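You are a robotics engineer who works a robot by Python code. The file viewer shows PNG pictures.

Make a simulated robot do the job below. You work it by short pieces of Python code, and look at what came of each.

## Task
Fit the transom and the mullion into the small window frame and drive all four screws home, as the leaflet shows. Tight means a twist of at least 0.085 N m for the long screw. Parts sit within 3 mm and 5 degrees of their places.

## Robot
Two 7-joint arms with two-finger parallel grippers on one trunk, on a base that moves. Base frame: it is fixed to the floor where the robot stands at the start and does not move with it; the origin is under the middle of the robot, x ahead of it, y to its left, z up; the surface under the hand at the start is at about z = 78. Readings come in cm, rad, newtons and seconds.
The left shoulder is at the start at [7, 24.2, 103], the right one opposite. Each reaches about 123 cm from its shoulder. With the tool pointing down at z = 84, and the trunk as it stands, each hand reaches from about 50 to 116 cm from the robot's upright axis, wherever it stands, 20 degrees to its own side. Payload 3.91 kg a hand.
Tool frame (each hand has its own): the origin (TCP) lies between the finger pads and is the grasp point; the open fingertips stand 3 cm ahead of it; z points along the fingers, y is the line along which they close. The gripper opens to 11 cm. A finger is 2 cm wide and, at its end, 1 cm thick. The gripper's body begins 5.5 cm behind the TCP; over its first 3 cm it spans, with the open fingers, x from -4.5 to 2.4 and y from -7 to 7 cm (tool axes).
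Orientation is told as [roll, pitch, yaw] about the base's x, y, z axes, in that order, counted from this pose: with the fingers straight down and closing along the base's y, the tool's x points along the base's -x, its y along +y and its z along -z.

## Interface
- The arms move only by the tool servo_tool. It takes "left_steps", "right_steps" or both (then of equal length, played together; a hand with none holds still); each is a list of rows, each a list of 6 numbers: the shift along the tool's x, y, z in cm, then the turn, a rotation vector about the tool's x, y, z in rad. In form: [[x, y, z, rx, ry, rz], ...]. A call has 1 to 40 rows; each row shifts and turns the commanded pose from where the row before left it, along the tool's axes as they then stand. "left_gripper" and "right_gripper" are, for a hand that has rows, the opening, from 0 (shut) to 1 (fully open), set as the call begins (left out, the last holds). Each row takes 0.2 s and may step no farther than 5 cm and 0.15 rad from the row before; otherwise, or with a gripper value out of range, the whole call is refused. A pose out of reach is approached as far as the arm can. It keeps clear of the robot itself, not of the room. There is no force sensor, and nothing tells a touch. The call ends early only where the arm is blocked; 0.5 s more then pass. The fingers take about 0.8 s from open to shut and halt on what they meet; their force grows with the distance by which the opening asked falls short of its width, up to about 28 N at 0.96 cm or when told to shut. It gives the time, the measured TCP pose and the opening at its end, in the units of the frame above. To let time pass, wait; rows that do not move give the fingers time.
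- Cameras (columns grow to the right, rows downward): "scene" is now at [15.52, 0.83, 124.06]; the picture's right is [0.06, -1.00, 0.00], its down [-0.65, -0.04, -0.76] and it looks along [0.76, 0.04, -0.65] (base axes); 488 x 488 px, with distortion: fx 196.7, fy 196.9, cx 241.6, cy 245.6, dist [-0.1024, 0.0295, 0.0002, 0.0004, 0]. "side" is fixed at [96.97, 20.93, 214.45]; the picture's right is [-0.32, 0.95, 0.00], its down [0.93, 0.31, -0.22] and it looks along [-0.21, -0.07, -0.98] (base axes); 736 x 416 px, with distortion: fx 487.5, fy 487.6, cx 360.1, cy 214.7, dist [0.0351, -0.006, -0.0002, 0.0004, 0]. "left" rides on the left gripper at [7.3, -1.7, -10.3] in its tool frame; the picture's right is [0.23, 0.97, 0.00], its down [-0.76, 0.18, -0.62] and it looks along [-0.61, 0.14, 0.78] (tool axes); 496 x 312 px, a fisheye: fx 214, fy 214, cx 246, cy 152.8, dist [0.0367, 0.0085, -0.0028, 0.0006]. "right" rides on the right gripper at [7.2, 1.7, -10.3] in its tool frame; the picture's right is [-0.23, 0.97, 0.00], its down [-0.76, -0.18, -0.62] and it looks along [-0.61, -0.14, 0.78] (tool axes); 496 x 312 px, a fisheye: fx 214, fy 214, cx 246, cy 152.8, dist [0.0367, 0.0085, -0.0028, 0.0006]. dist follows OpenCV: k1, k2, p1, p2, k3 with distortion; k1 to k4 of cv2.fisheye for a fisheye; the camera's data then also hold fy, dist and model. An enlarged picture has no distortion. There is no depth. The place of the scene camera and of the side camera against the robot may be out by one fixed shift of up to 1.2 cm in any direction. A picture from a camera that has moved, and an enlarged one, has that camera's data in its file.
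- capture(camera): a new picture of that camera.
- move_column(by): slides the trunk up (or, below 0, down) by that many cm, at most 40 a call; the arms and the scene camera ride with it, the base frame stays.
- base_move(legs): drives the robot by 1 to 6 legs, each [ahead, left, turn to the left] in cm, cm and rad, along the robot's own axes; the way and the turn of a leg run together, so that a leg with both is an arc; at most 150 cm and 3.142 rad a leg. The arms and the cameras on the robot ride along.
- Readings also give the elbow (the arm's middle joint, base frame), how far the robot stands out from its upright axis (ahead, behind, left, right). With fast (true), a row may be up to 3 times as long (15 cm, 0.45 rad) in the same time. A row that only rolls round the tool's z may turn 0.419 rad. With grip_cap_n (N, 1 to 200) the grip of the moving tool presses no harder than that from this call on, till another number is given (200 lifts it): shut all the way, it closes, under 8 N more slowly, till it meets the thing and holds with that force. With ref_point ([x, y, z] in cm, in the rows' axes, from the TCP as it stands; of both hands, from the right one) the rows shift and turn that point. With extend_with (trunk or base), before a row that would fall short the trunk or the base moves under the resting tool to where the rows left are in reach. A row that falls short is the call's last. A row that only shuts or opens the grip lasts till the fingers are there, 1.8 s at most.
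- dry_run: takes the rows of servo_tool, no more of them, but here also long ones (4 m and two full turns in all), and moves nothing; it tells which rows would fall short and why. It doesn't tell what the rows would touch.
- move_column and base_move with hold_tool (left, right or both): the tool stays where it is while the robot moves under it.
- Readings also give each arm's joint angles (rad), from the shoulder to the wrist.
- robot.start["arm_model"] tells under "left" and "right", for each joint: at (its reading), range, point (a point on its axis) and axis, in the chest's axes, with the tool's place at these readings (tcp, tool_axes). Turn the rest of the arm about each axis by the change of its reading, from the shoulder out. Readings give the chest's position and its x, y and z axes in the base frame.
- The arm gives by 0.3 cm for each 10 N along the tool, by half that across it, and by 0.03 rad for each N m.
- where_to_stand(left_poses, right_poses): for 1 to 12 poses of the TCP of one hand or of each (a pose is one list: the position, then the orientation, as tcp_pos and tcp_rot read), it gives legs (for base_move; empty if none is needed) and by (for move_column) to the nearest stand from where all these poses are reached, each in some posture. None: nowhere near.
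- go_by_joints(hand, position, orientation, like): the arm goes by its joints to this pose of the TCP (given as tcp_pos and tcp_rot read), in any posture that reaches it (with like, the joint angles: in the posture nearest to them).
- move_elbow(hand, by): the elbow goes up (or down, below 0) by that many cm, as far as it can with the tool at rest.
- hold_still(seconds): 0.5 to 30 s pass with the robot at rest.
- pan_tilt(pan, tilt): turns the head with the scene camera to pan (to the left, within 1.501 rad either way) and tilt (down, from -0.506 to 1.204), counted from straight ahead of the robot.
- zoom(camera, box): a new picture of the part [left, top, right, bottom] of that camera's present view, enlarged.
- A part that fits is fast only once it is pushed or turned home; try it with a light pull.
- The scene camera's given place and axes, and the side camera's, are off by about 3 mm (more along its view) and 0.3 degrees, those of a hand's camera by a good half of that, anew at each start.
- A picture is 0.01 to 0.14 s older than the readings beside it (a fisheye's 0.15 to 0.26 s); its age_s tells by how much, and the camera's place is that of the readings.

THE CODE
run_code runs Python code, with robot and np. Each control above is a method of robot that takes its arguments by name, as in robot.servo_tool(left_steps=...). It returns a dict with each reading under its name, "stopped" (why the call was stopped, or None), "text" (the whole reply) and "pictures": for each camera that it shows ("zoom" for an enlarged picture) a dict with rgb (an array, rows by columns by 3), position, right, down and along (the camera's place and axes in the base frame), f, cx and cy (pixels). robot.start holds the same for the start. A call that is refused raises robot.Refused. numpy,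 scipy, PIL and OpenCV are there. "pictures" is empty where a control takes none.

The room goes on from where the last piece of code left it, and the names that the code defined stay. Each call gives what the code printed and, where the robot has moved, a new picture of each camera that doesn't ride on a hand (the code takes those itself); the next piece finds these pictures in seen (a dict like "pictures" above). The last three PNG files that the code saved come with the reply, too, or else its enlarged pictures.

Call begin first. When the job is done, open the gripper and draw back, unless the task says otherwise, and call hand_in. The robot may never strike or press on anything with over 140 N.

Request:
begin()

```text
The code runs in /workdir/runs/start0.
clock: 0.0
left_tcp_pos: [63.12, 47.69, 111.65]
left_tcp_rot: [0.001, 0.002, -0.001]
left_grip_width: 11.0
left_joint angles: [1.817, 1.255, -1.295, 1.913, 1.827, -2.014, 0.728]
left_elbow: [26.27, 74.81, 108.82]
right_tcp_pos: [76.2, -15.97, 111.19]
right_tcp_rot: [-0.001, 0.0, -0.001]
right_grip_width: 10.99
right_joint angles: [1.67, 0.658, -1.168, 1.71, -1.424, 2.012, -2.04]
right_elbow: [51.29, -54.61, 108.85]
trunk travel left (down, up): [-47.5, 46.5]
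robot x, y, heading: [0.06, -0.28, -0.003]
stands out: [82.4, 27.0, 83.5, 63.9]
chest position: [0.85, 0.33, 102.86]
chest axes: [[1.0, 0.0, -0.0089], [0.0, 1.0, -0.0021], [0.0089, 0.0021, 1.0]]
head pan, tilt: [0.061, 0.695]
at 0 s; pictures: scene, side
```

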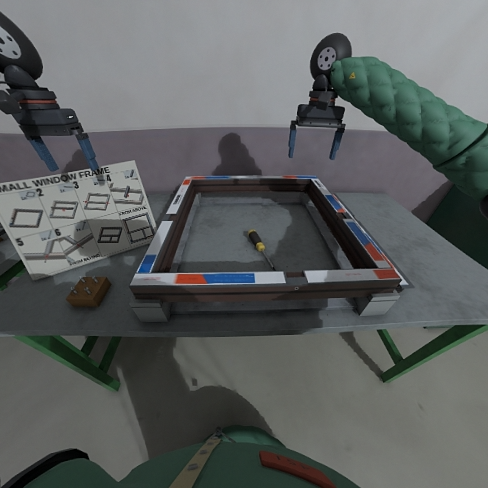

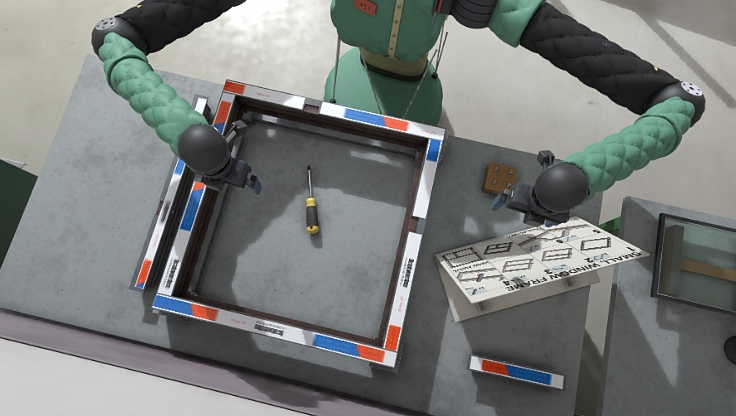

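```python
from PIL import Image
import cv2
def save(p,name):
    Image.fromarray(p['rgb']).save(name)
print(robot.start.keys())
print(robot.start['arm_model'])
r=robot.zoom(camera='scene',box=[0,150,165,290]); print(r['text']); save(r['pictures']['zoom'],'a.png'); print({k:v for k,v in r['pictures']['zoom'].items() if k!='rgb'}, r['pictures']['zoom']['rgb'].shape)
r=robot.zoom(camera='side',box=[430,200,660,330]); save(r['pictures']['zoom'],'b.png')
r=robot.capture(camera='left'); save(r['pictures']['left'],'c.png')
```

```text
dict_keys(['stopped', 'text', 'clock', 'left_tcp_pos', 'left_tcp_rot', 'left_grip_width', 'left_joint angles', 'left_elbow', 'right_tcp_pos', 'right_tcp_rot', 'right_grip_width', 'right_joint angles', 'right_elbow', 'trunk travel left (down, up)', 'robot x, y, heading', 'stands out', 'chest position', 'chest axes', 'head pan, tilt', 'pictures', 'arm_model'])
{'left': {'at': [1.81724, 1.25402, -1.29503, 1.91306, 1.82771, -2.01411, 0.72745], 'range': [[-1.15192, 2.96706], [-0.40143, 2.56563], [-2.56563, 2.56563], [0.03491, 2.51327], [-2.86234, 2.86234], [-2.00713, 2.00713], [-3.00197, 3.00197]], 'point': [[6.08, 15.38, 0.16], [6.08, 24.04, 0.18], [10.97, 39.45, 1.49], [25.41, 74.3, 6.37], [38.14, 67.63, 14.27], [60.8, 47.2, 29.14], [60.89, 47.22, 23.64]], 'axis': [[0.0, -1.0, -0.0021], [-0.2526, -0.002, 0.9676], [-0.3013, -0.9501, -0.0806], [0.4935, -0.083, -0.8658], [-0.6675, 0.6021, -0.4382], [-0.6647, -0.747, -0.0138], [-0.0168, -0.0035, 0.9999]], 'slides': [False, False, False, False, False, False, False], 'tcp': [61.11, 47.26, 10.14], 'tool_axes': [[-0.9999, -0.0001, -0.0168], [-0.0001, 1.0, 0.0035], [0.0168, 0.0035, -0.9999]]}, 'right': {'at': [1.66941, 0.65712, -1.16728, 1.70955, -1.42384, 2.01219, -2.04046], 'range': [[-1.15192, 2.96706], [-0.40143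, 2.56563], [-2.56563, 2.56563], [0.03491, 2.51327], [-2.86234, 2.86234], [-2.00713, 2.00713], [-3.00197, 3.00197]], 'point': [[6.08, -15.8, 0.1], [6.08, -24.46, 0.08], [18.85, -34.37, 1.44], [50.57, -54.81, 6.29], [60.16, -43.82, 13.8], [73.82, -16.51, 28.61], [73.92, -16.49, 23.11]], 'axis': [[0.0, -1.0, -0.0021], [0.1074, 0.002, -0.9942], [0.7872, -0.611, 0.0837], [-0.3372, -0.3127, 0.888], [0.4025, 0.8047, 0.4363], [-0.8912, 0.4534, -0.0139], [0.017, 0.0027, -0.9999]], 'slides': [False, False, False, False, False, False, False], 'tcp': [74.15, -16.46, 9.61], 'tool_axes': [[-0.9999, 0.0008, -0.017], [0.0007, 1.0, 0.0027], [0.017, 0.0027, -0.9999]]}}
2.60 times; it has an f, cx and cy of its own
{'position': array([ 15.52,   0.83, 124.06]), 'right': array([ 0.0602, -0.9982,  0.0015]), 'down': array([-0.6459, -0.0401, -0.7624]), 'along': array([ 0.7611,  0.045 , -0.6471]), 'f': 511.5, 'cx': 690.6, 'cy': 316.7, 'age_s': 0.028} (488, 488, 3)
at 0 s; pictures: a.png, b.png, c.png
```

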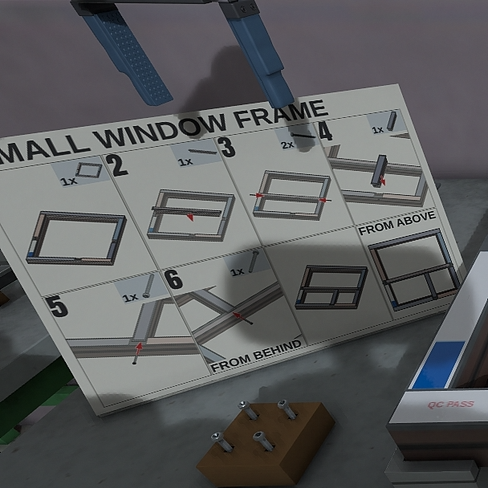

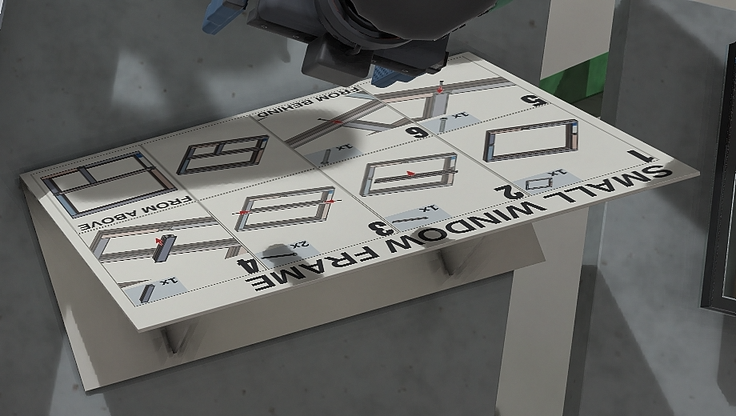

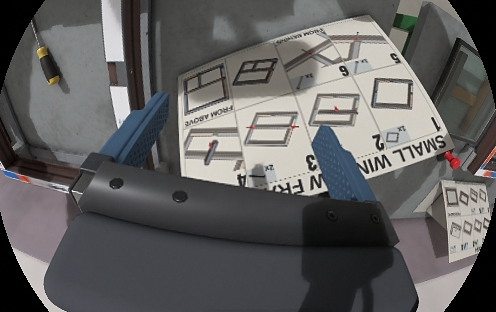

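```python
def zoom(cam,box,name=None):
    r=robot.zoom(camera=cam,box=box); p=r['pictures']['zoom']
    if name: save(p,name)
    return p
r=robot.pan_tilt(pan=0.75,tilt=0.6); print(r['text']); 
p=robot.capture(camera='scene')['pictures']['scene']; save(p,'a.png')
```

```text
clock: 1.5
left_tcp_pos: [63.15, 47.7, 111.67]
left_tcp_rot: [-0.001, 0.002, -0.001]
left_grip_width: 11.0
left_joint angles: [1.817, 1.253, -1.295, 1.911, 1.829, -2.014, 0.728]
left_elbow: [26.27, 74.81, 108.82]
right_tcp_pos: [76.23, -15.97, 111.15]
right_tcp_rot: [-0.001, 0.002, -0.001]
right_grip_width: 10.99
right_joint angles: [1.669, 0.656, -1.168, 1.709, -1.424, 2.012, -2.04]
right_elbow: [51.27, -54.59, 108.91]
trunk travel left (down, up): [-47.5, 46.5]
robot x, y, heading: [0.06, -0.28, -0.003]
stands out: [82.5, 27.0, 83.5, 63.8]
chest position: [0.85, 0.33, 102.86]
chest axes: [[1.0, 0.0, -0.0089], [0.0, 1.0, -0.0021], [0.0089, 0.0021, 1.0]]
head pan, tilt: [0.749, 0.6]
at 1 s; pictures: scene, side, a.png
```

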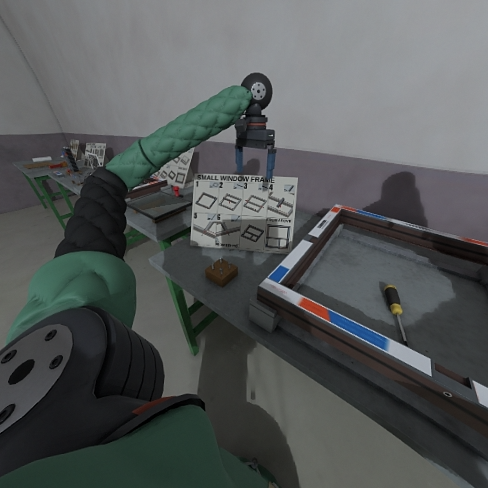

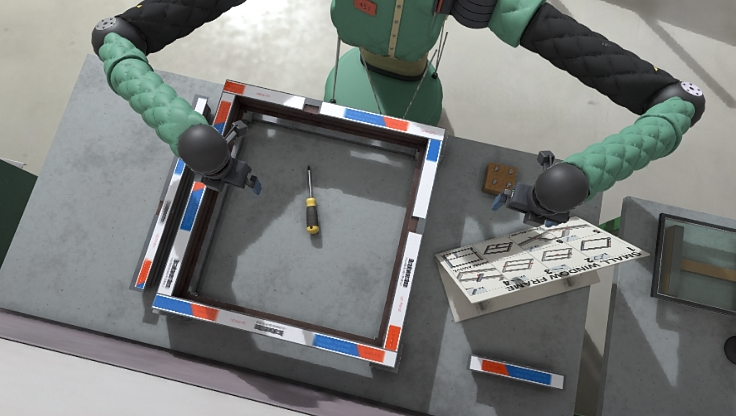

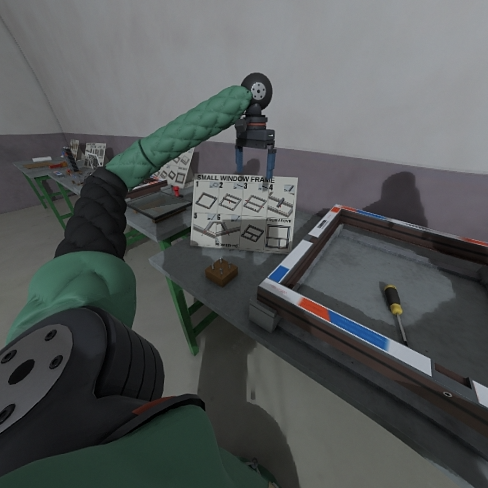

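```python
def zs(cam,box,rot=0):
    p=zoom(cam,box); return np.rot90(p['rgb'],rot)
a=zs('left',[175,50,300,129],2); b=zs('left',[275,15,420,106],2); c=zs('left',[175,105,310,190],2); d=zs('left',[300,70,450,164],2)
print(a.shape)
Image.fromarray(np.vstack([np.hstack([d,c]),np.hstack([b,a])])).resize((1488,936),Image.LANCZOS).save('a.png')
a=zs('scene',[188,170,245,227]);b=zs('scene',[240,170,300,230]);c=zs('scene',[188,205,245,262]);d=zs('scene',[238,205,298,265])
Image.fromarray(np.vstack([np.hstack([a,b]),np.hstack([c,d])])).save('b.png')
```

```text
(496, 496, 3)
at 1 s; pictures: a.png, b.png
```

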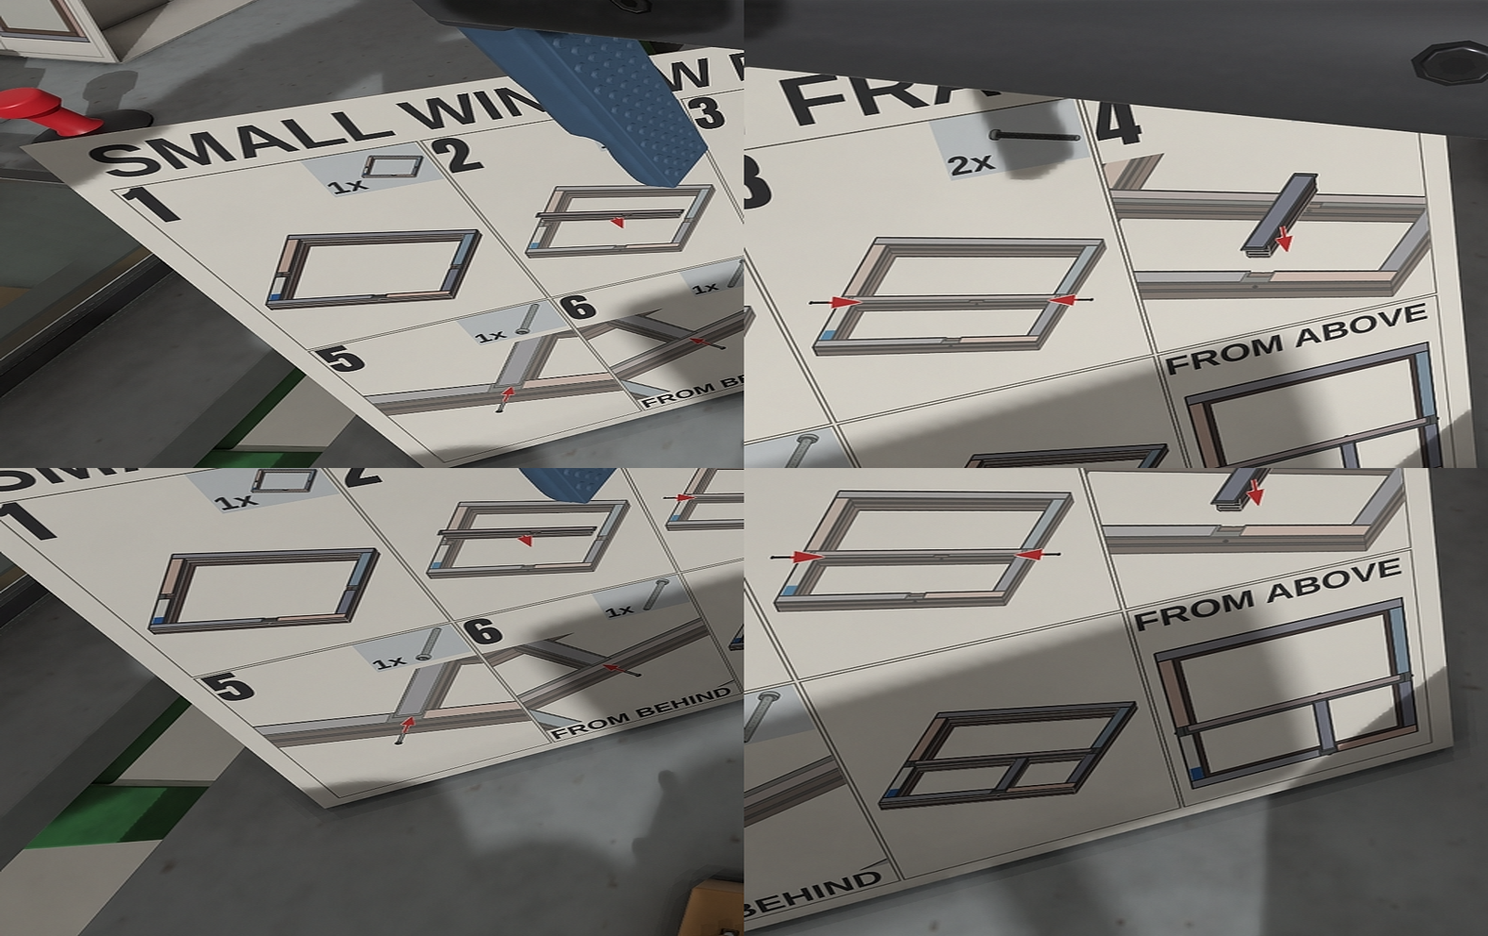

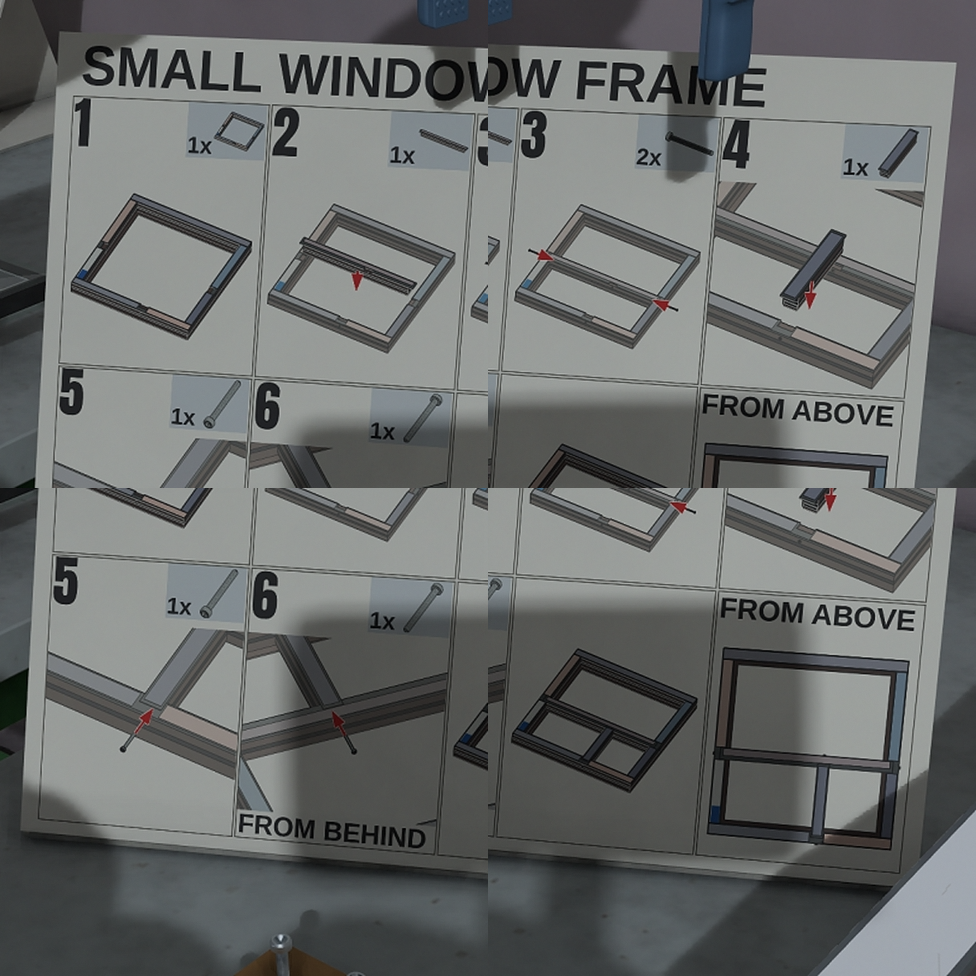

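```python
a=zs('scene',[200,248,245,293])
robot.pan_tilt(pan=0.0,tilt=0.75)
p=robot.capture(camera='scene')['pictures']['scene']
print({k:v for k,v in p.items() if k!='rgb'})
b=zs('scene',[110,150,400,440])
c=zs('scene',[205,205,290,290]); d=zs('scene',[240,240,320,320])
Image.fromarray(np.vstack([np.hstack([a,b]),np.hstack([c,d])])).save('a.png')
a=zs('side',[120,70,480,380]); print(a.shape)
Image.fromarray(a).save('b.png')
a=zs('side',[460,340,583,410]);b=zs('side',[440,145,563,215]);c=zs('side',[250,160,390,240]); d=zs('side',[110,170,320,300])
print(a.shape,b.shape,c.shape,d.shape)
Image.fromarray(np.vstack([np.hstack([a,b]),np.hstack([c,d])])).save('c.png')
```

```text
{'position': array([ 15.26,   0.26, 123.55]), 'right': array([ 0.    , -1.    ,  0.0021]), 'down': array([-0.6885, -0.0015, -0.7252]), 'along': array([ 0.7252, -0.0014, -0.6885]), 'f': 196.7, 'cx': 241.6, 'cy': 245.6, 'fy': 196.9, 'dist': array([-0.1024,  0.0295,  0.0002,  0.0004,  0.    ]), 'model': 'radial', 'age_s': 0.045}
(416, 736, 3)
(416, 736, 3) (416, 736, 3) (416, 736, 3) (416, 736, 3)
at 3 s; pictures: scene, side, a.png, b.png, c.png
```

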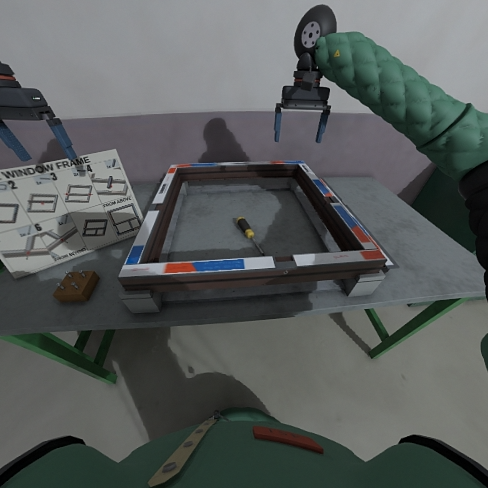

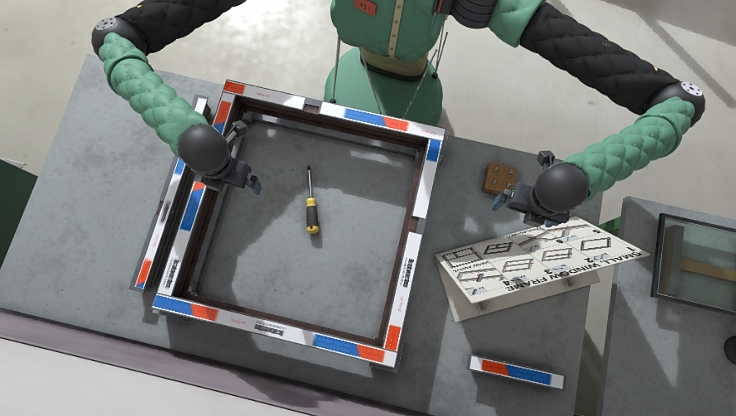

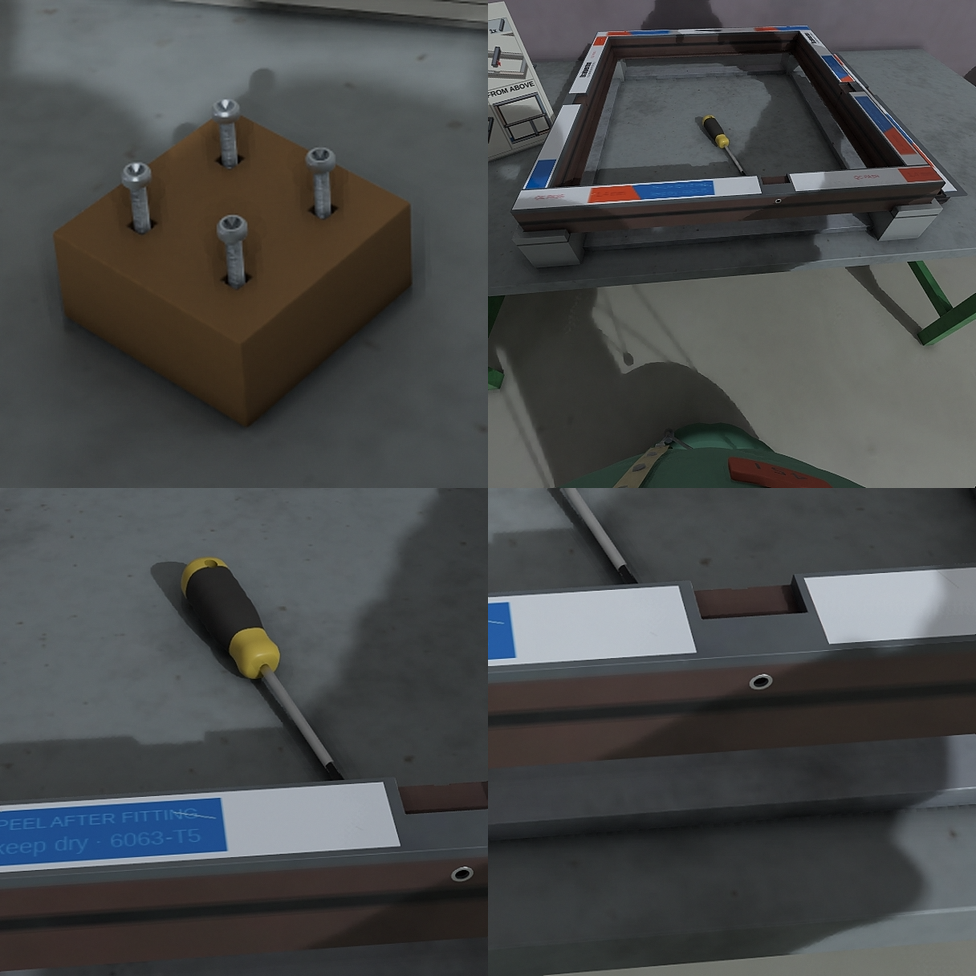

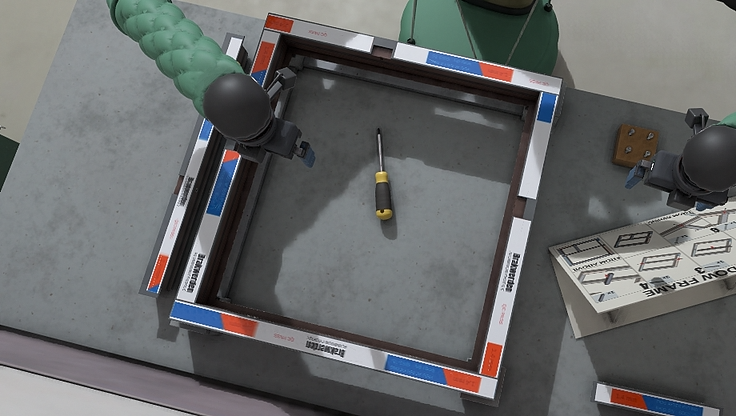

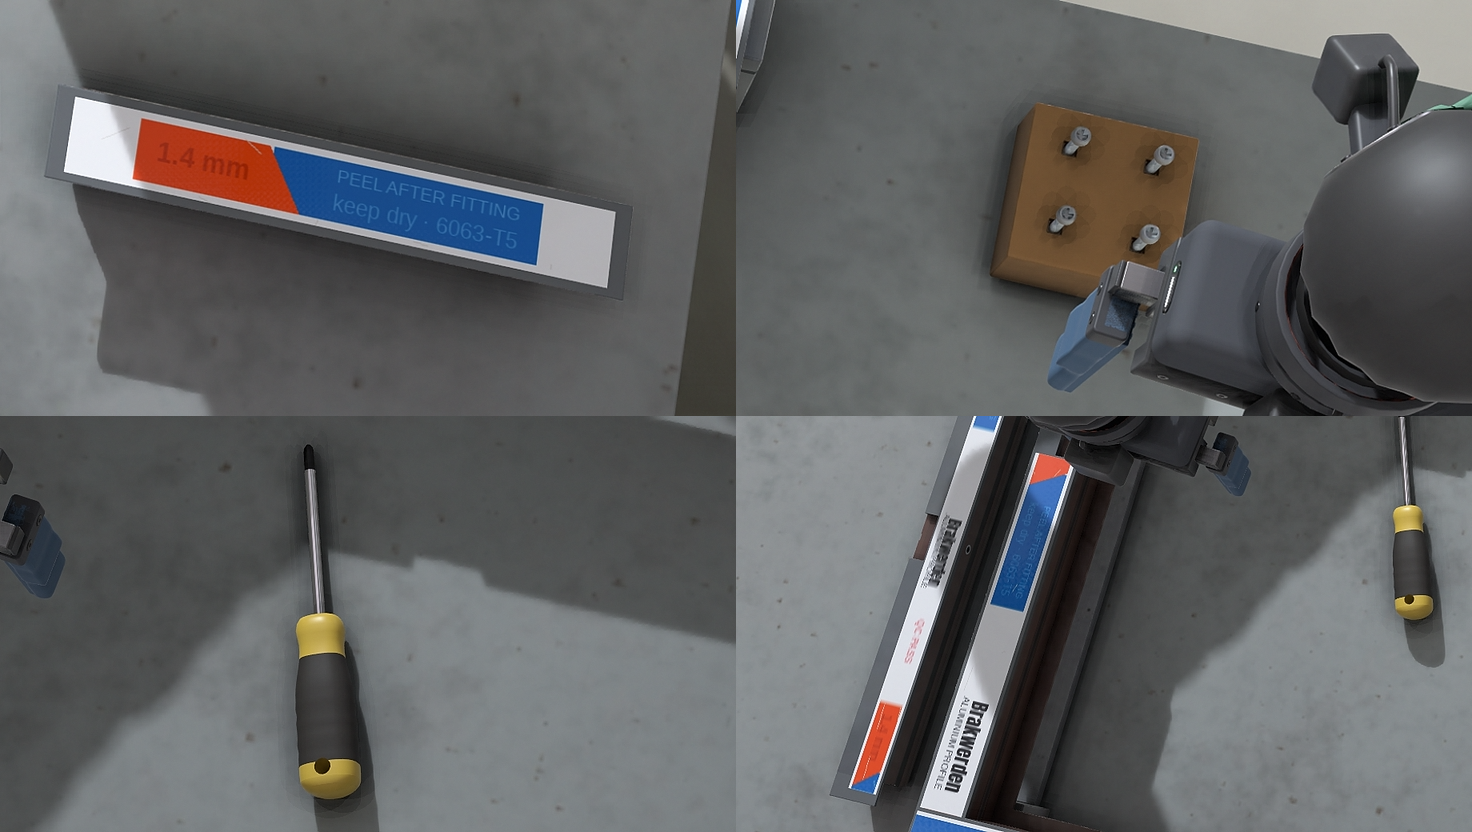

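```python
src='''
import numpy as np, cv2
from PIL import Image, ImageDraw
from scipy.spatial.transform import Rotation as Rot
np.set_printoptions(precision=3,suppress=True,linewidth=150)
R0=np.diag([-1.,1,-1])
def rot2R(r): return Rot.from_euler('xyz',r).as_matrix()@R0
def R2rot(R): return Rot.from_matrix(R@R0).as_euler('xyz')
def unit(v):
    v=np.array(v,float); return v/np.linalg.norm(v)
def camR(p):
    M=np.array([p['right'],p['down'],p['along']],float).T
    U,_,V=np.linalg.svd(M); return U@V
def Kof(p): return np.array([[p['f'],0,p['cx']],[0,p.get('fy',p['f']),p['cy']],[0,0,1.]])
def ray(p,u,v):
    pt=np.array([[[u,v]]],float)
    m=p.get('model')
    if m is None or p.get('dist') is None: x,y=(u-p['cx'])/p['f'],(v-p['cy'])/p['f']
    elif m=='radial': x,y=cv2.undistortPointsIter(pt,Kof(p),np.array(p['dist']),None,None,(3,100,1e-9))[0,0]
    else: x,y=cv2.fisheye.undistortPoints(pt,Kof(p),np.array(p['dist']))[0,0]
    return np.array(p['position'],float),unit(camR(p)@np.array([x,y,1]))
def proj(p,P):
    P=np.atleast_2d(np.array(P,float)); Q=(P-p['position'])@camR(p)
    m=p.get('model')
    if m is None or p.get('dist') is None: o=Q[:,:2]/Q[:,2:]*p['f']+[p['cx'],p['cy']]
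    elif m=='radial': o=cv2.projectPoints(Q,np.zeros(3),np.zeros(3),Kof(p),np.array(p['dist']))[0][:,0]
    else: o=cv2.fisheye.projectPoints(Q[None],np.zeros(3),np.zeros(3),Kof(p),np.array(p['dist']))[0][0]
    return o if len(o)>1 else o[0]
def onz(p,u,v,z):
    o,d=ray(p,u,v); return o+d*(z-o[2])/d[2]
def onplane(p,u,v,P,n):
    o,d=ray(p,u,v); return o+d*np.dot(np.array(P)-o,n)/np.dot(d,n)
def tri(*obs):
    A=np.zeros((3,3));b=np.zeros(3);rs=[ray(*o) for o in obs]
    for o,d in rs:
        M=np.eye(3)-np.outer(d,d);A+=M;b+=M@o
    X=np.linalg.solve(A,b)
    return X,np.array([np.linalg.norm(np.cross(X-o,d)) for o,d in rs])
'''
open('geo.py','w').write(src); exec(src)
S=seen['scene'];D=seen['side']
for n,(a,b) in dict(FL=((119,277),(445,129)),FR=((387,261),(226,80)),BL=((171,164),(396,367)),BR=((305,161),(152,309)),tip=((266,255),(308.5,166)),butt=((238,217),(314,233))).items():
    print(n,tri((S,*a),(D,*b)))
```

```text
FL (array([40.365, 26.605, 90.334]), array([0.216, 0.216]))
FR (array([ 45.606, -35.344,  89.68 ]), array([0.158, 0.158]))
BL (array([103.6  ,  32.282,  90.68 ]), array([0.008, 0.008]))
BR (array([109.46 , -29.883,  89.892]), array([0.27, 0.27]))
tip (array([58.658, -7.671, 78.243]), array([0.05, 0.05]))
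butt (array([77.156,  1.144, 79.922]), array([0.408, 0.408]))
at 3 s; pictures: none, as the robot has not moved
```

```python
src2='''
ST={}
def upd(r):
    for k,v in r.items():
        if k not in('pictures','text'): ST[k]=v
    return r
def pose(h): return np.array(ST[h+'_tcp_pos'],float),rot2R(ST[h+'_tcp_rot'])
def J(h): return np.array(ST[h+'_joint angles'])
def mkrows(p0,Ra,p1,Rb,step=3.0,astep=0.12,nmin=1):
    rv=Rot.from_matrix(Ra.T@Rb).as_rotvec(); d=np.array(p1,float)-p0
    n=max(nmin,int(np.ceil(np.linalg.norm(d)/step-1e-9)),int(np.ceil(np.linalg.norm(rv)/astep-1e-9)))
    rows=[];R=Ra.copy();dR=Rot.from_rotvec(rv/n).as_matrix()
    for i in range(n):
        rows.append([float(x) for x in list(R.T@d/n)+list(rv/n)]);R=R@dR
    return rows
def servo(h,rows,grip=None,**kw):
    r=None
    for i in range(0,len(rows),40):
        a={h+'_steps':rows[i:i+40]}
        if grip is not None: a[h+'_gripper']=grip
        r=upd(robot.servo_tool(**a,**kw))
        if r['stopped']: print('STOPPED',r['stopped']);break
    return r
def show(h):
    print(h,np.array(ST[h+'_tcp_pos']),np.array(ST[h+'_tcp_rot']),'w',ST[h+'_grip_width'],'J',J(h),'elb',np.array(ST[h+'_elbow']))
def cap(c,name=None):
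    r=robot.capture(camera=c);p=r['pictures'][c]
    if name: Image.fromarray(p['rgb']).save(name)
    return p
def zoom(cam,box,name=None):
    r=robot.zoom(camera=cam,box=[float(b) for b in box]); p=r['pictures']['zoom']
    if name: Image.fromarray(p['rgb']).save(name)
    return p
def tile(ims,name,cols=2,scale=1):
    ims=[i['rgb'] if isinstance(i,dict) else i for i in ims]
    h=max(i.shape[0] for i in ims);w=max(i.shape[1] for i in ims)
    rows=(len(ims)+cols-1)//cols
    o=np.zeros((rows*h,cols*w,3),np.uint8)
    for k,i in enumerate(ims): o[k//cols*h:k//cols*h+i.shape[0],k%cols*w:k%cols*w+i.shape[1]]=i
    im=Image.fromarray(o)
    if scale!=1: im=im.resize((int(im.width*scale),int(im.height*scale)),Image.LANCZOS)
    im.save(name)
'''
open('mot.py','w').write(src2); exec(src2)
upd(robot.hold_still(seconds=0.5))
p=cap('right'); print({k:v for k,v in p.items() if k!='rgb'})
tile([p],'a.png',1,2)
r=robot.dry_run(right_steps=[[0,-20,0,0,0,0]]); print(r)
```

```text
{'position': array([ 68.87, -14.24, 121.49]), 'right': array([ 0.228,  0.974, -0.003]), 'down': array([ 0.762, -0.176,  0.623]), 'along': array([ 0.606, -0.144, -0.782]), 'f': 214.0, 'cx': 246.0, 'cy': 152.8, 'fy': 214.0, 'dist': array([ 0.037,  0.009, -0.003,  0.001]), 'model': 'fisheye', 'age_s': 0.247}
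{'stopped': None, 'text': 'every row is in reach', 'every row is in reach': '', 'pictures': {}}
at 3 s; pictures: scene, side, a.png
```

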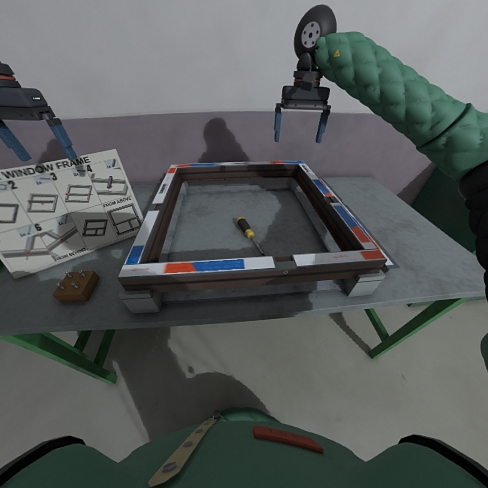

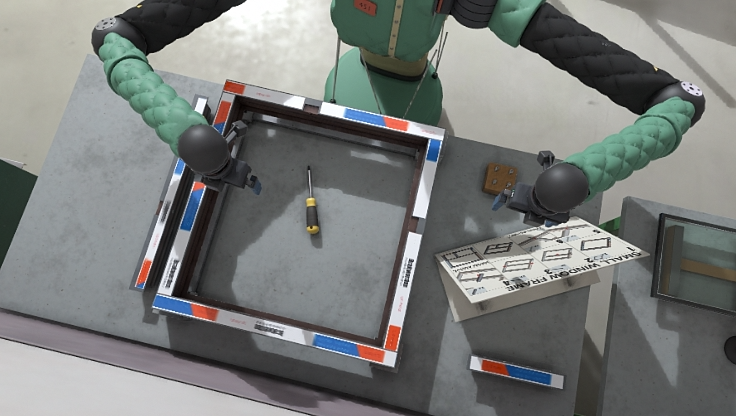

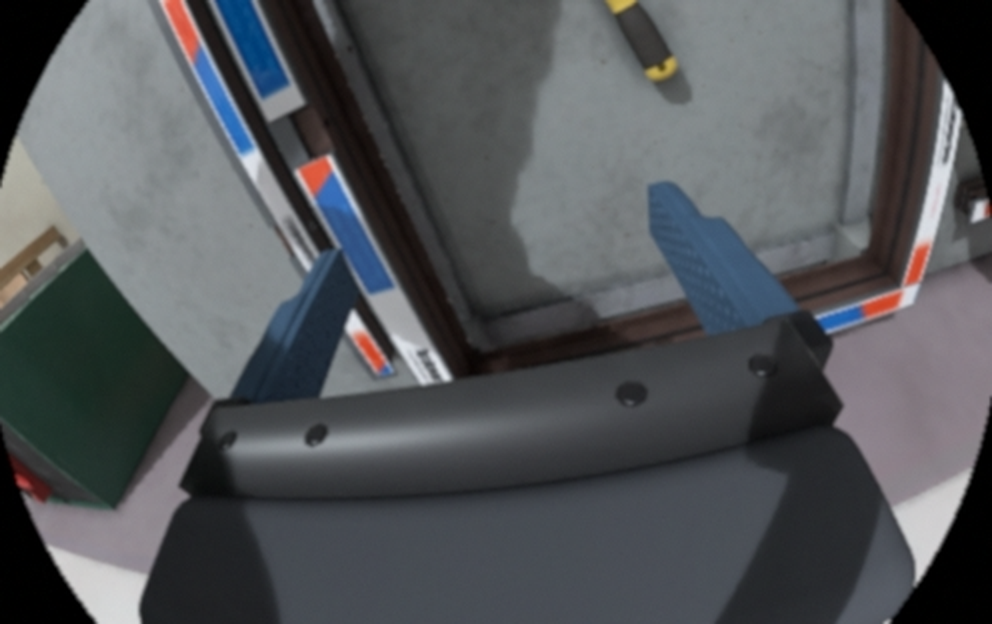

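```python
src3='''
from scipy.optimize import least_squares
AM=robot.start['arm_model']
def chest():
    return np.array(ST['chest position'],float),np.array(ST['chest axes'],float).T
def fk(h,q,ch=None,pts=False):
    m=AM[h];R=np.eye(3);t=np.zeros(3);P=[]
    for i in range(7):
        a=unit(m['axis'][i]);p=np.array(m['point'][i])
        P.append(R@p+t)
        Ri=Rot.from_rotvec(a*(q[i]-m['at'][i])).as_matrix()
        t=t+R@(p-Ri@p);R=R@Ri
    c,C=ch if ch is not None else chest()
    pos=c+C@(R@np.array(m['tcp'])+t);RR=C@R@np.array(m['tool_axes']).T
    if pts: return pos,RR,np.array([c+C@p for p in P])
    return pos,RR
def ik(h,p,R,q0,ch=None,w=0.02,margin=0.03):
    rg=np.array(AM[h]['range']);lo=rg[:,0]+margin;hi=rg[:,1]-margin
    q0=np.clip(q0,lo+1e-3,hi-1e-3)
    def f(q):
        a,B=fk(h,q,ch)
        return np.r_[a-p,30*Rot.from_matrix(B.T@R).as_rotvec(),w*(q-q0)]
    s=least_squares(f,q0,bounds=(lo,hi),max_nfev=60)
    return s.x,np.linalg.norm(s.fun[:6])
def goto(h,p,R=None,grip=None,step=3.0,astep=0.12,nmin=1,**kw):
    p0,Ra=pose(h)
    if R is None: R=Ra
    return servo(h,mkrows(p0,Ra,p,R,step,astep,nmin),grip,**kw)
def dry(h,p,R):
    p0,Ra=pose(h)
    rv=Rot.from_matrix(Ra.T@R).as_rotvec()
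    return robot.dry_run(**{h+'_steps':[[float(x) for x in list(Ra.T@(np.array(p)-p0))+list(rv)]]})['text']
'''
open('kin.py','w').write(src3); exec(src3)
for h in('left','right'):
    a,B,P=fk(h,J(h),pts=True);print(a,R2rot(B),pose(h)[0]);print(P)
r=goto('right',[68,-42,110],rot2R([0,0,0.0]));show('right')
p=cap('right');pr1=p;tile([p],'a.png',1,2)
```

```text
[ 62.111  47.604 112.371] [-0.    -0.007  0.001] [ 63.15  47.71 111.66]
[[  6.931  15.71  102.934]
 [  6.932  24.37  102.935]
 [ 11.849  39.778 104.172]
 [ 26.368  74.623 108.856]
 [ 39.176  67.985 116.657]
 [ 61.991  47.616 131.374]
 [ 62.026  47.615 125.874]]
[ 75.108 -16.042 111.784] [ 0.    -0.007 -0.001] [ 76.23 -15.96 111.16]
[[  6.931 -15.47  102.939]
 [  6.931 -24.13  102.937]
 [ 19.724 -34.023 104.2  ]
 [ 51.513 -54.416 108.798]
 [ 61.171 -43.401 116.184]
 [ 74.962 -16.045 130.787]
 [ 75.009 -16.038 125.286]]
right [ 67.79 -42.3  110.1 ] [-0.001  0.002 -0.001] w 10.99 J [ 1.92   1.15  -1.48   1.866 -1.309  1.911 -2.372] elb [ 30.66 -72.09 111.78]
at 7 s; pictures: scene, side, a.png
```

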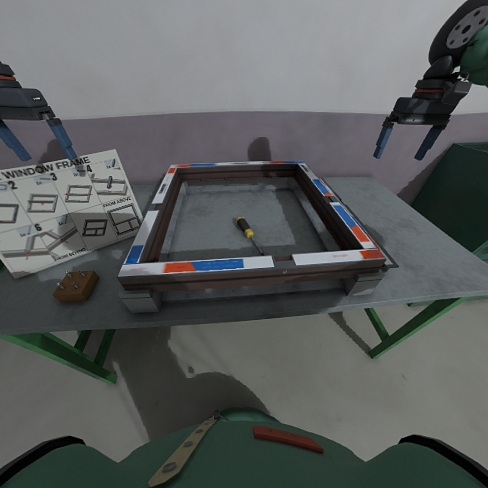

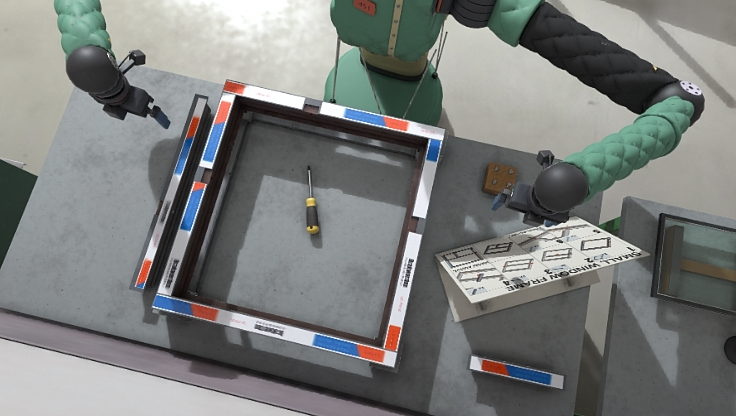

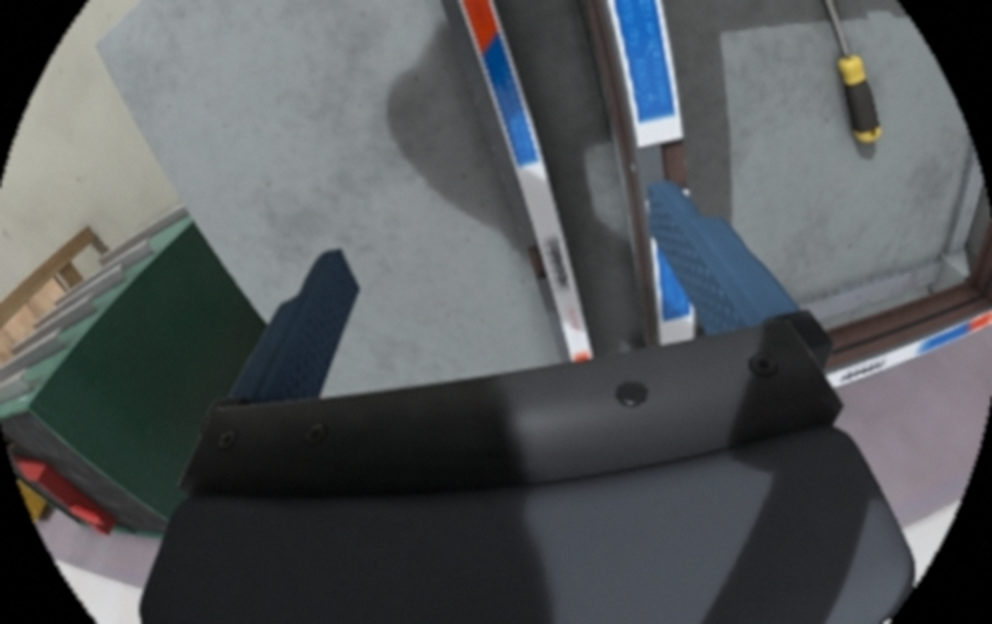

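```python
Z={}
Z['t1']=zoom('side',[150,75,273,145]);Z['t2']=zoom('side',[130,150,253,220]);Z['t3']=zoom('side',[110,250,233,320]);Z['t4']=zoom('side',[250,70,373,140])
Z['t5']=zoom('side',[360,185,483,255]);Z['t6']=zoom('side',[360,110,483,180]);Z['t7']=zoom('side',[340,305,463,375]);Z['t8']=zoom('side',[110,190,233,260])
tile([Z['t%d'%i] for i in (1,2,3,4)],'a.png')
tile([Z['t%d'%i] for i in (5,6,7,8)],'b.png')
a=zoom('right',[280,40,363,123]);b=zoom('right',[230,90,313,173])
tile([a,b],'c.png')
```

```text
at 7 s; pictures: a.png, b.png, c.png
```

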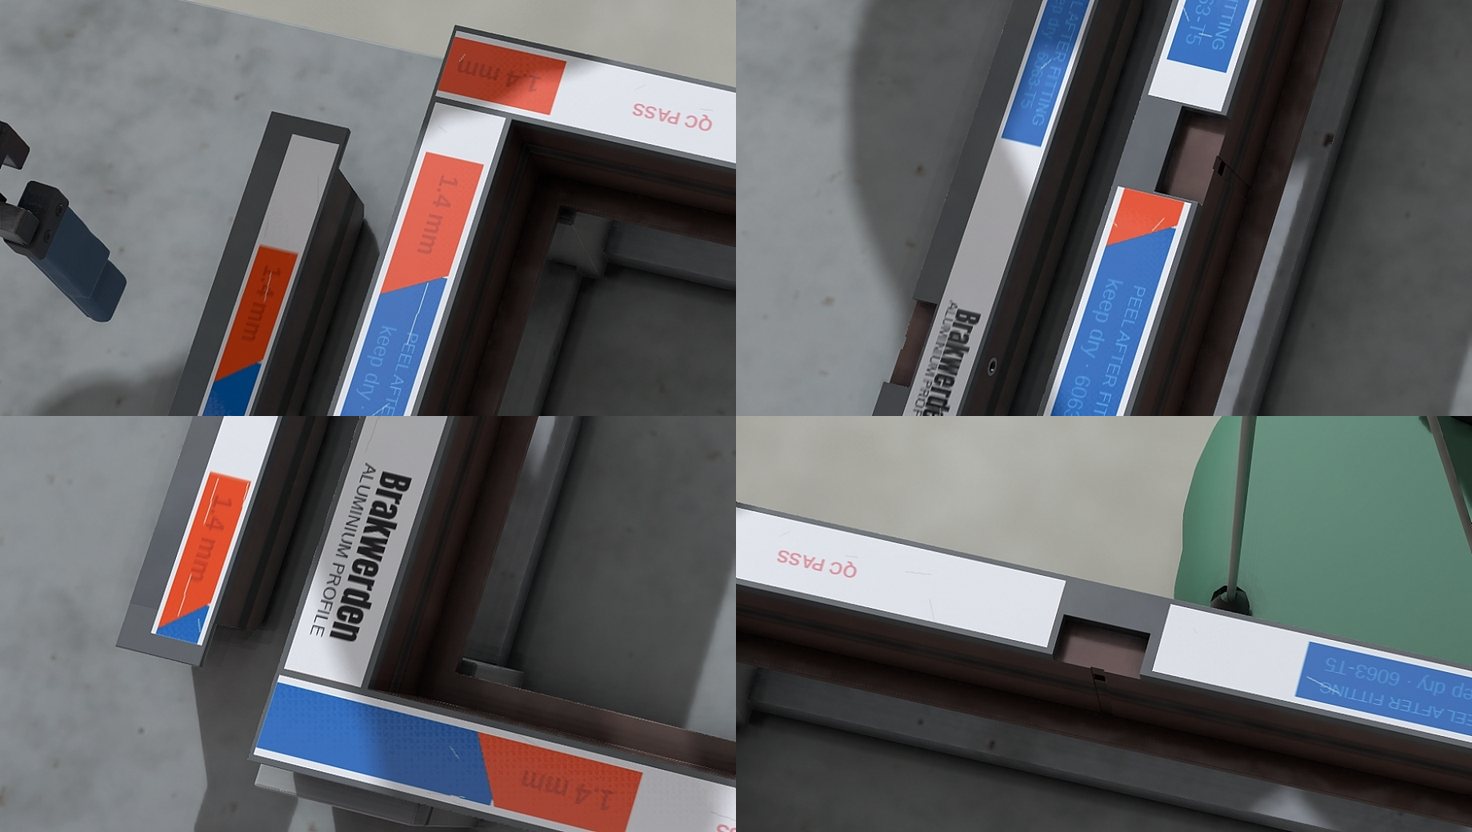

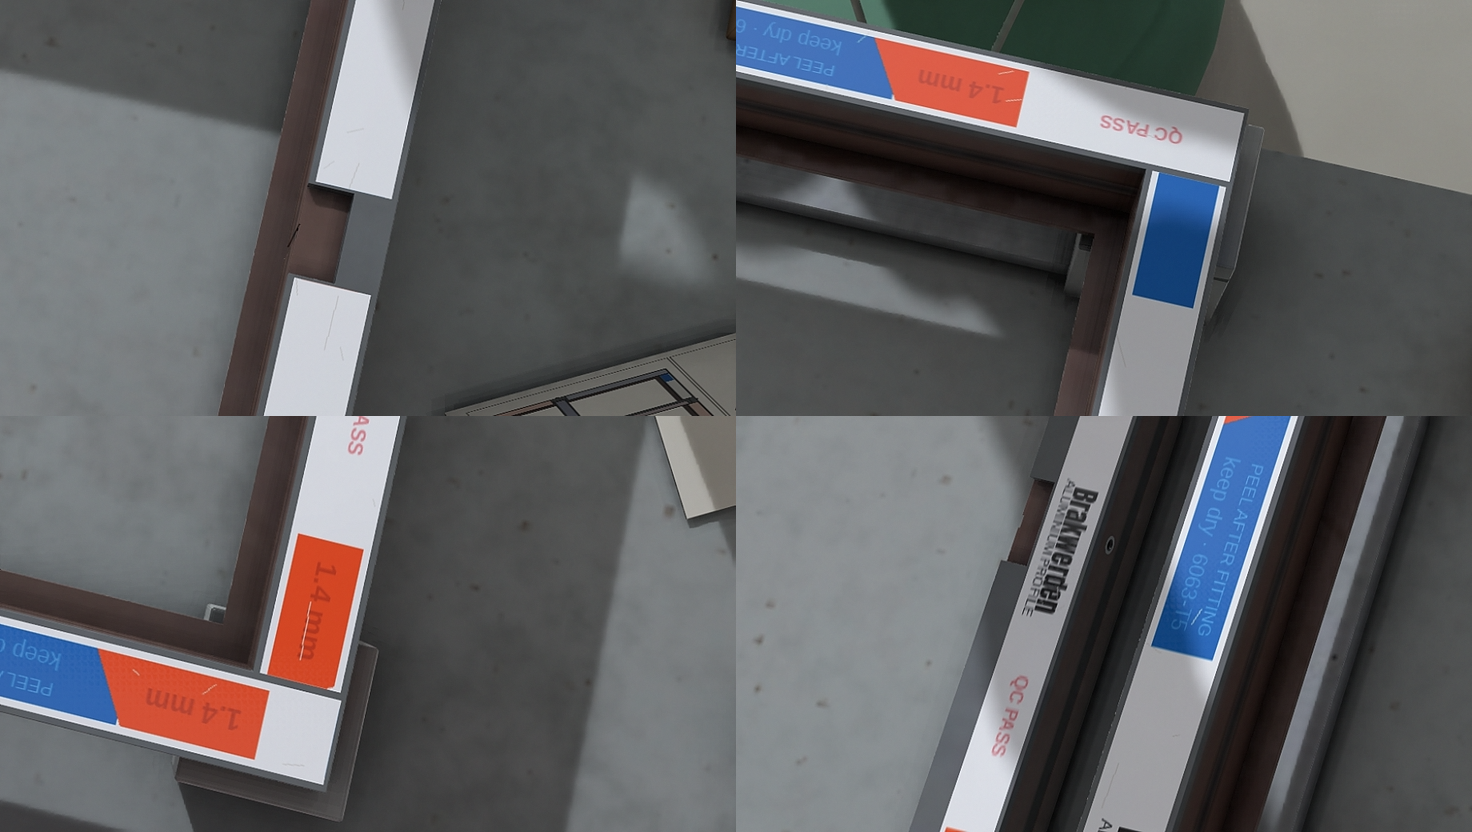

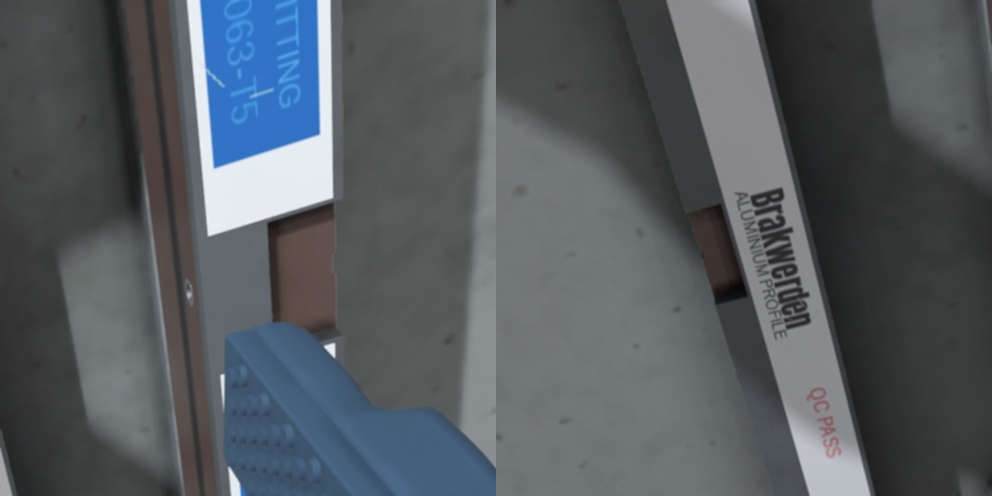

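```python
src4='''
SZ={'left':(496,312),'right':(496,312),'scene':(488,488),'side':(736,416)}
def look(cam,P,k=6,base=None):
    b=base if base is not None else cap(cam)
    u,v=proj(b,P);W,H=SZ[cam]
    w=W/k;h=(H/k if cam=='side' else w)
    u=np.clip(u,w/2,W-w/2);v=np.clip(v,h/2,H-h/2)
    p=zoom(cam,[u-w/2,v-h/2,u+w/2,v+h/2]);p['cam']=cam
    if cam in('left','right'): p['tcp']=pose(cam)
    return p
def rect(p,C,ex,ey,w,h,s=0.02):
    # image x along ex, image y along ey, centre C
    nx,ny=int(round(w/s)),int(round(h/s))
    X,Y=np.meshgrid((np.arange(nx)-nx//2)*s,(np.arange(ny)-ny//2)*s)
    P=np.array(C,float)+X.reshape(-1,1)*ex+Y.reshape(-1,1)*ey
    uv=proj(p,P).reshape(ny,nx,2).astype(np.float32)
    return cv2.remap(p['rgb'],uv[...,0],uv[...,1],cv2.INTER_CUBIC)
def grid(im,s,step=1.0,o=(0,0),sg=(1,1),gain=1):
    im=Image.fromarray(bright(im,gain));d=ImageDraw.Draw(im);W,H=im.size
    for a in np.arange(-200,200,step):
        x=W//2+sg[0]*(a-o[0])/s;y=H//2+sg[1]*(a-o[1])/s
        if 0<=x<W: d.line([x,0,x,8],fill=(255,255,0));d.text((x+2,8),'%g'%round(a,2),fill=(255,255,0))
        if 0<=y<H: d.line([0,y,8,y],fill=(255,255,0));d.text((10,y-5),'%g'%round(a,2),fill=(255,255,0))
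    return np.array(im)
def bright(im,g=1.6):
    if isinstance(im,dict): im=im['rgb']
    return (255*(im/255.)**(1/g)).astype(np.uint8)
def mark(p,Ps,g=1,col=(0,255,0),r=6,im=None):
    I=Image.fromarray(bright(p['rgb'],g) if im is None else im);d=ImageDraw.Draw(I)
    for u,v in np.atleast_2d(proj(p,Ps)):
        for a,b in((1,0),(-1,0),(0,1),(0,-1)): d.line([u+a*r/2,v+b*r/2,u+a*r*1.5,v+b*r*1.5],fill=col)
    return np.array(I)
'''
open('vis.py','w').write(src4); exec(src4)
th=0.086
U=np.array([np.cos(th),np.sin(th),0]);V=np.array([-np.sin(th),np.cos(th),0]);W=np.array([0,0,1.])
O=np.array([40.4,26.6,90.2])
def F(u,v,w=0): return O+u*U+v*V+w*W
big=zoom('side',[40,40,680,402])
tile([grid(rect(big,F(32,-12),-V,-U,150,100,0.1),0.1,5,(-12,32),(-1,-1))],'a.png',1)
```

```text
at 7 s; pictures: a.png
```

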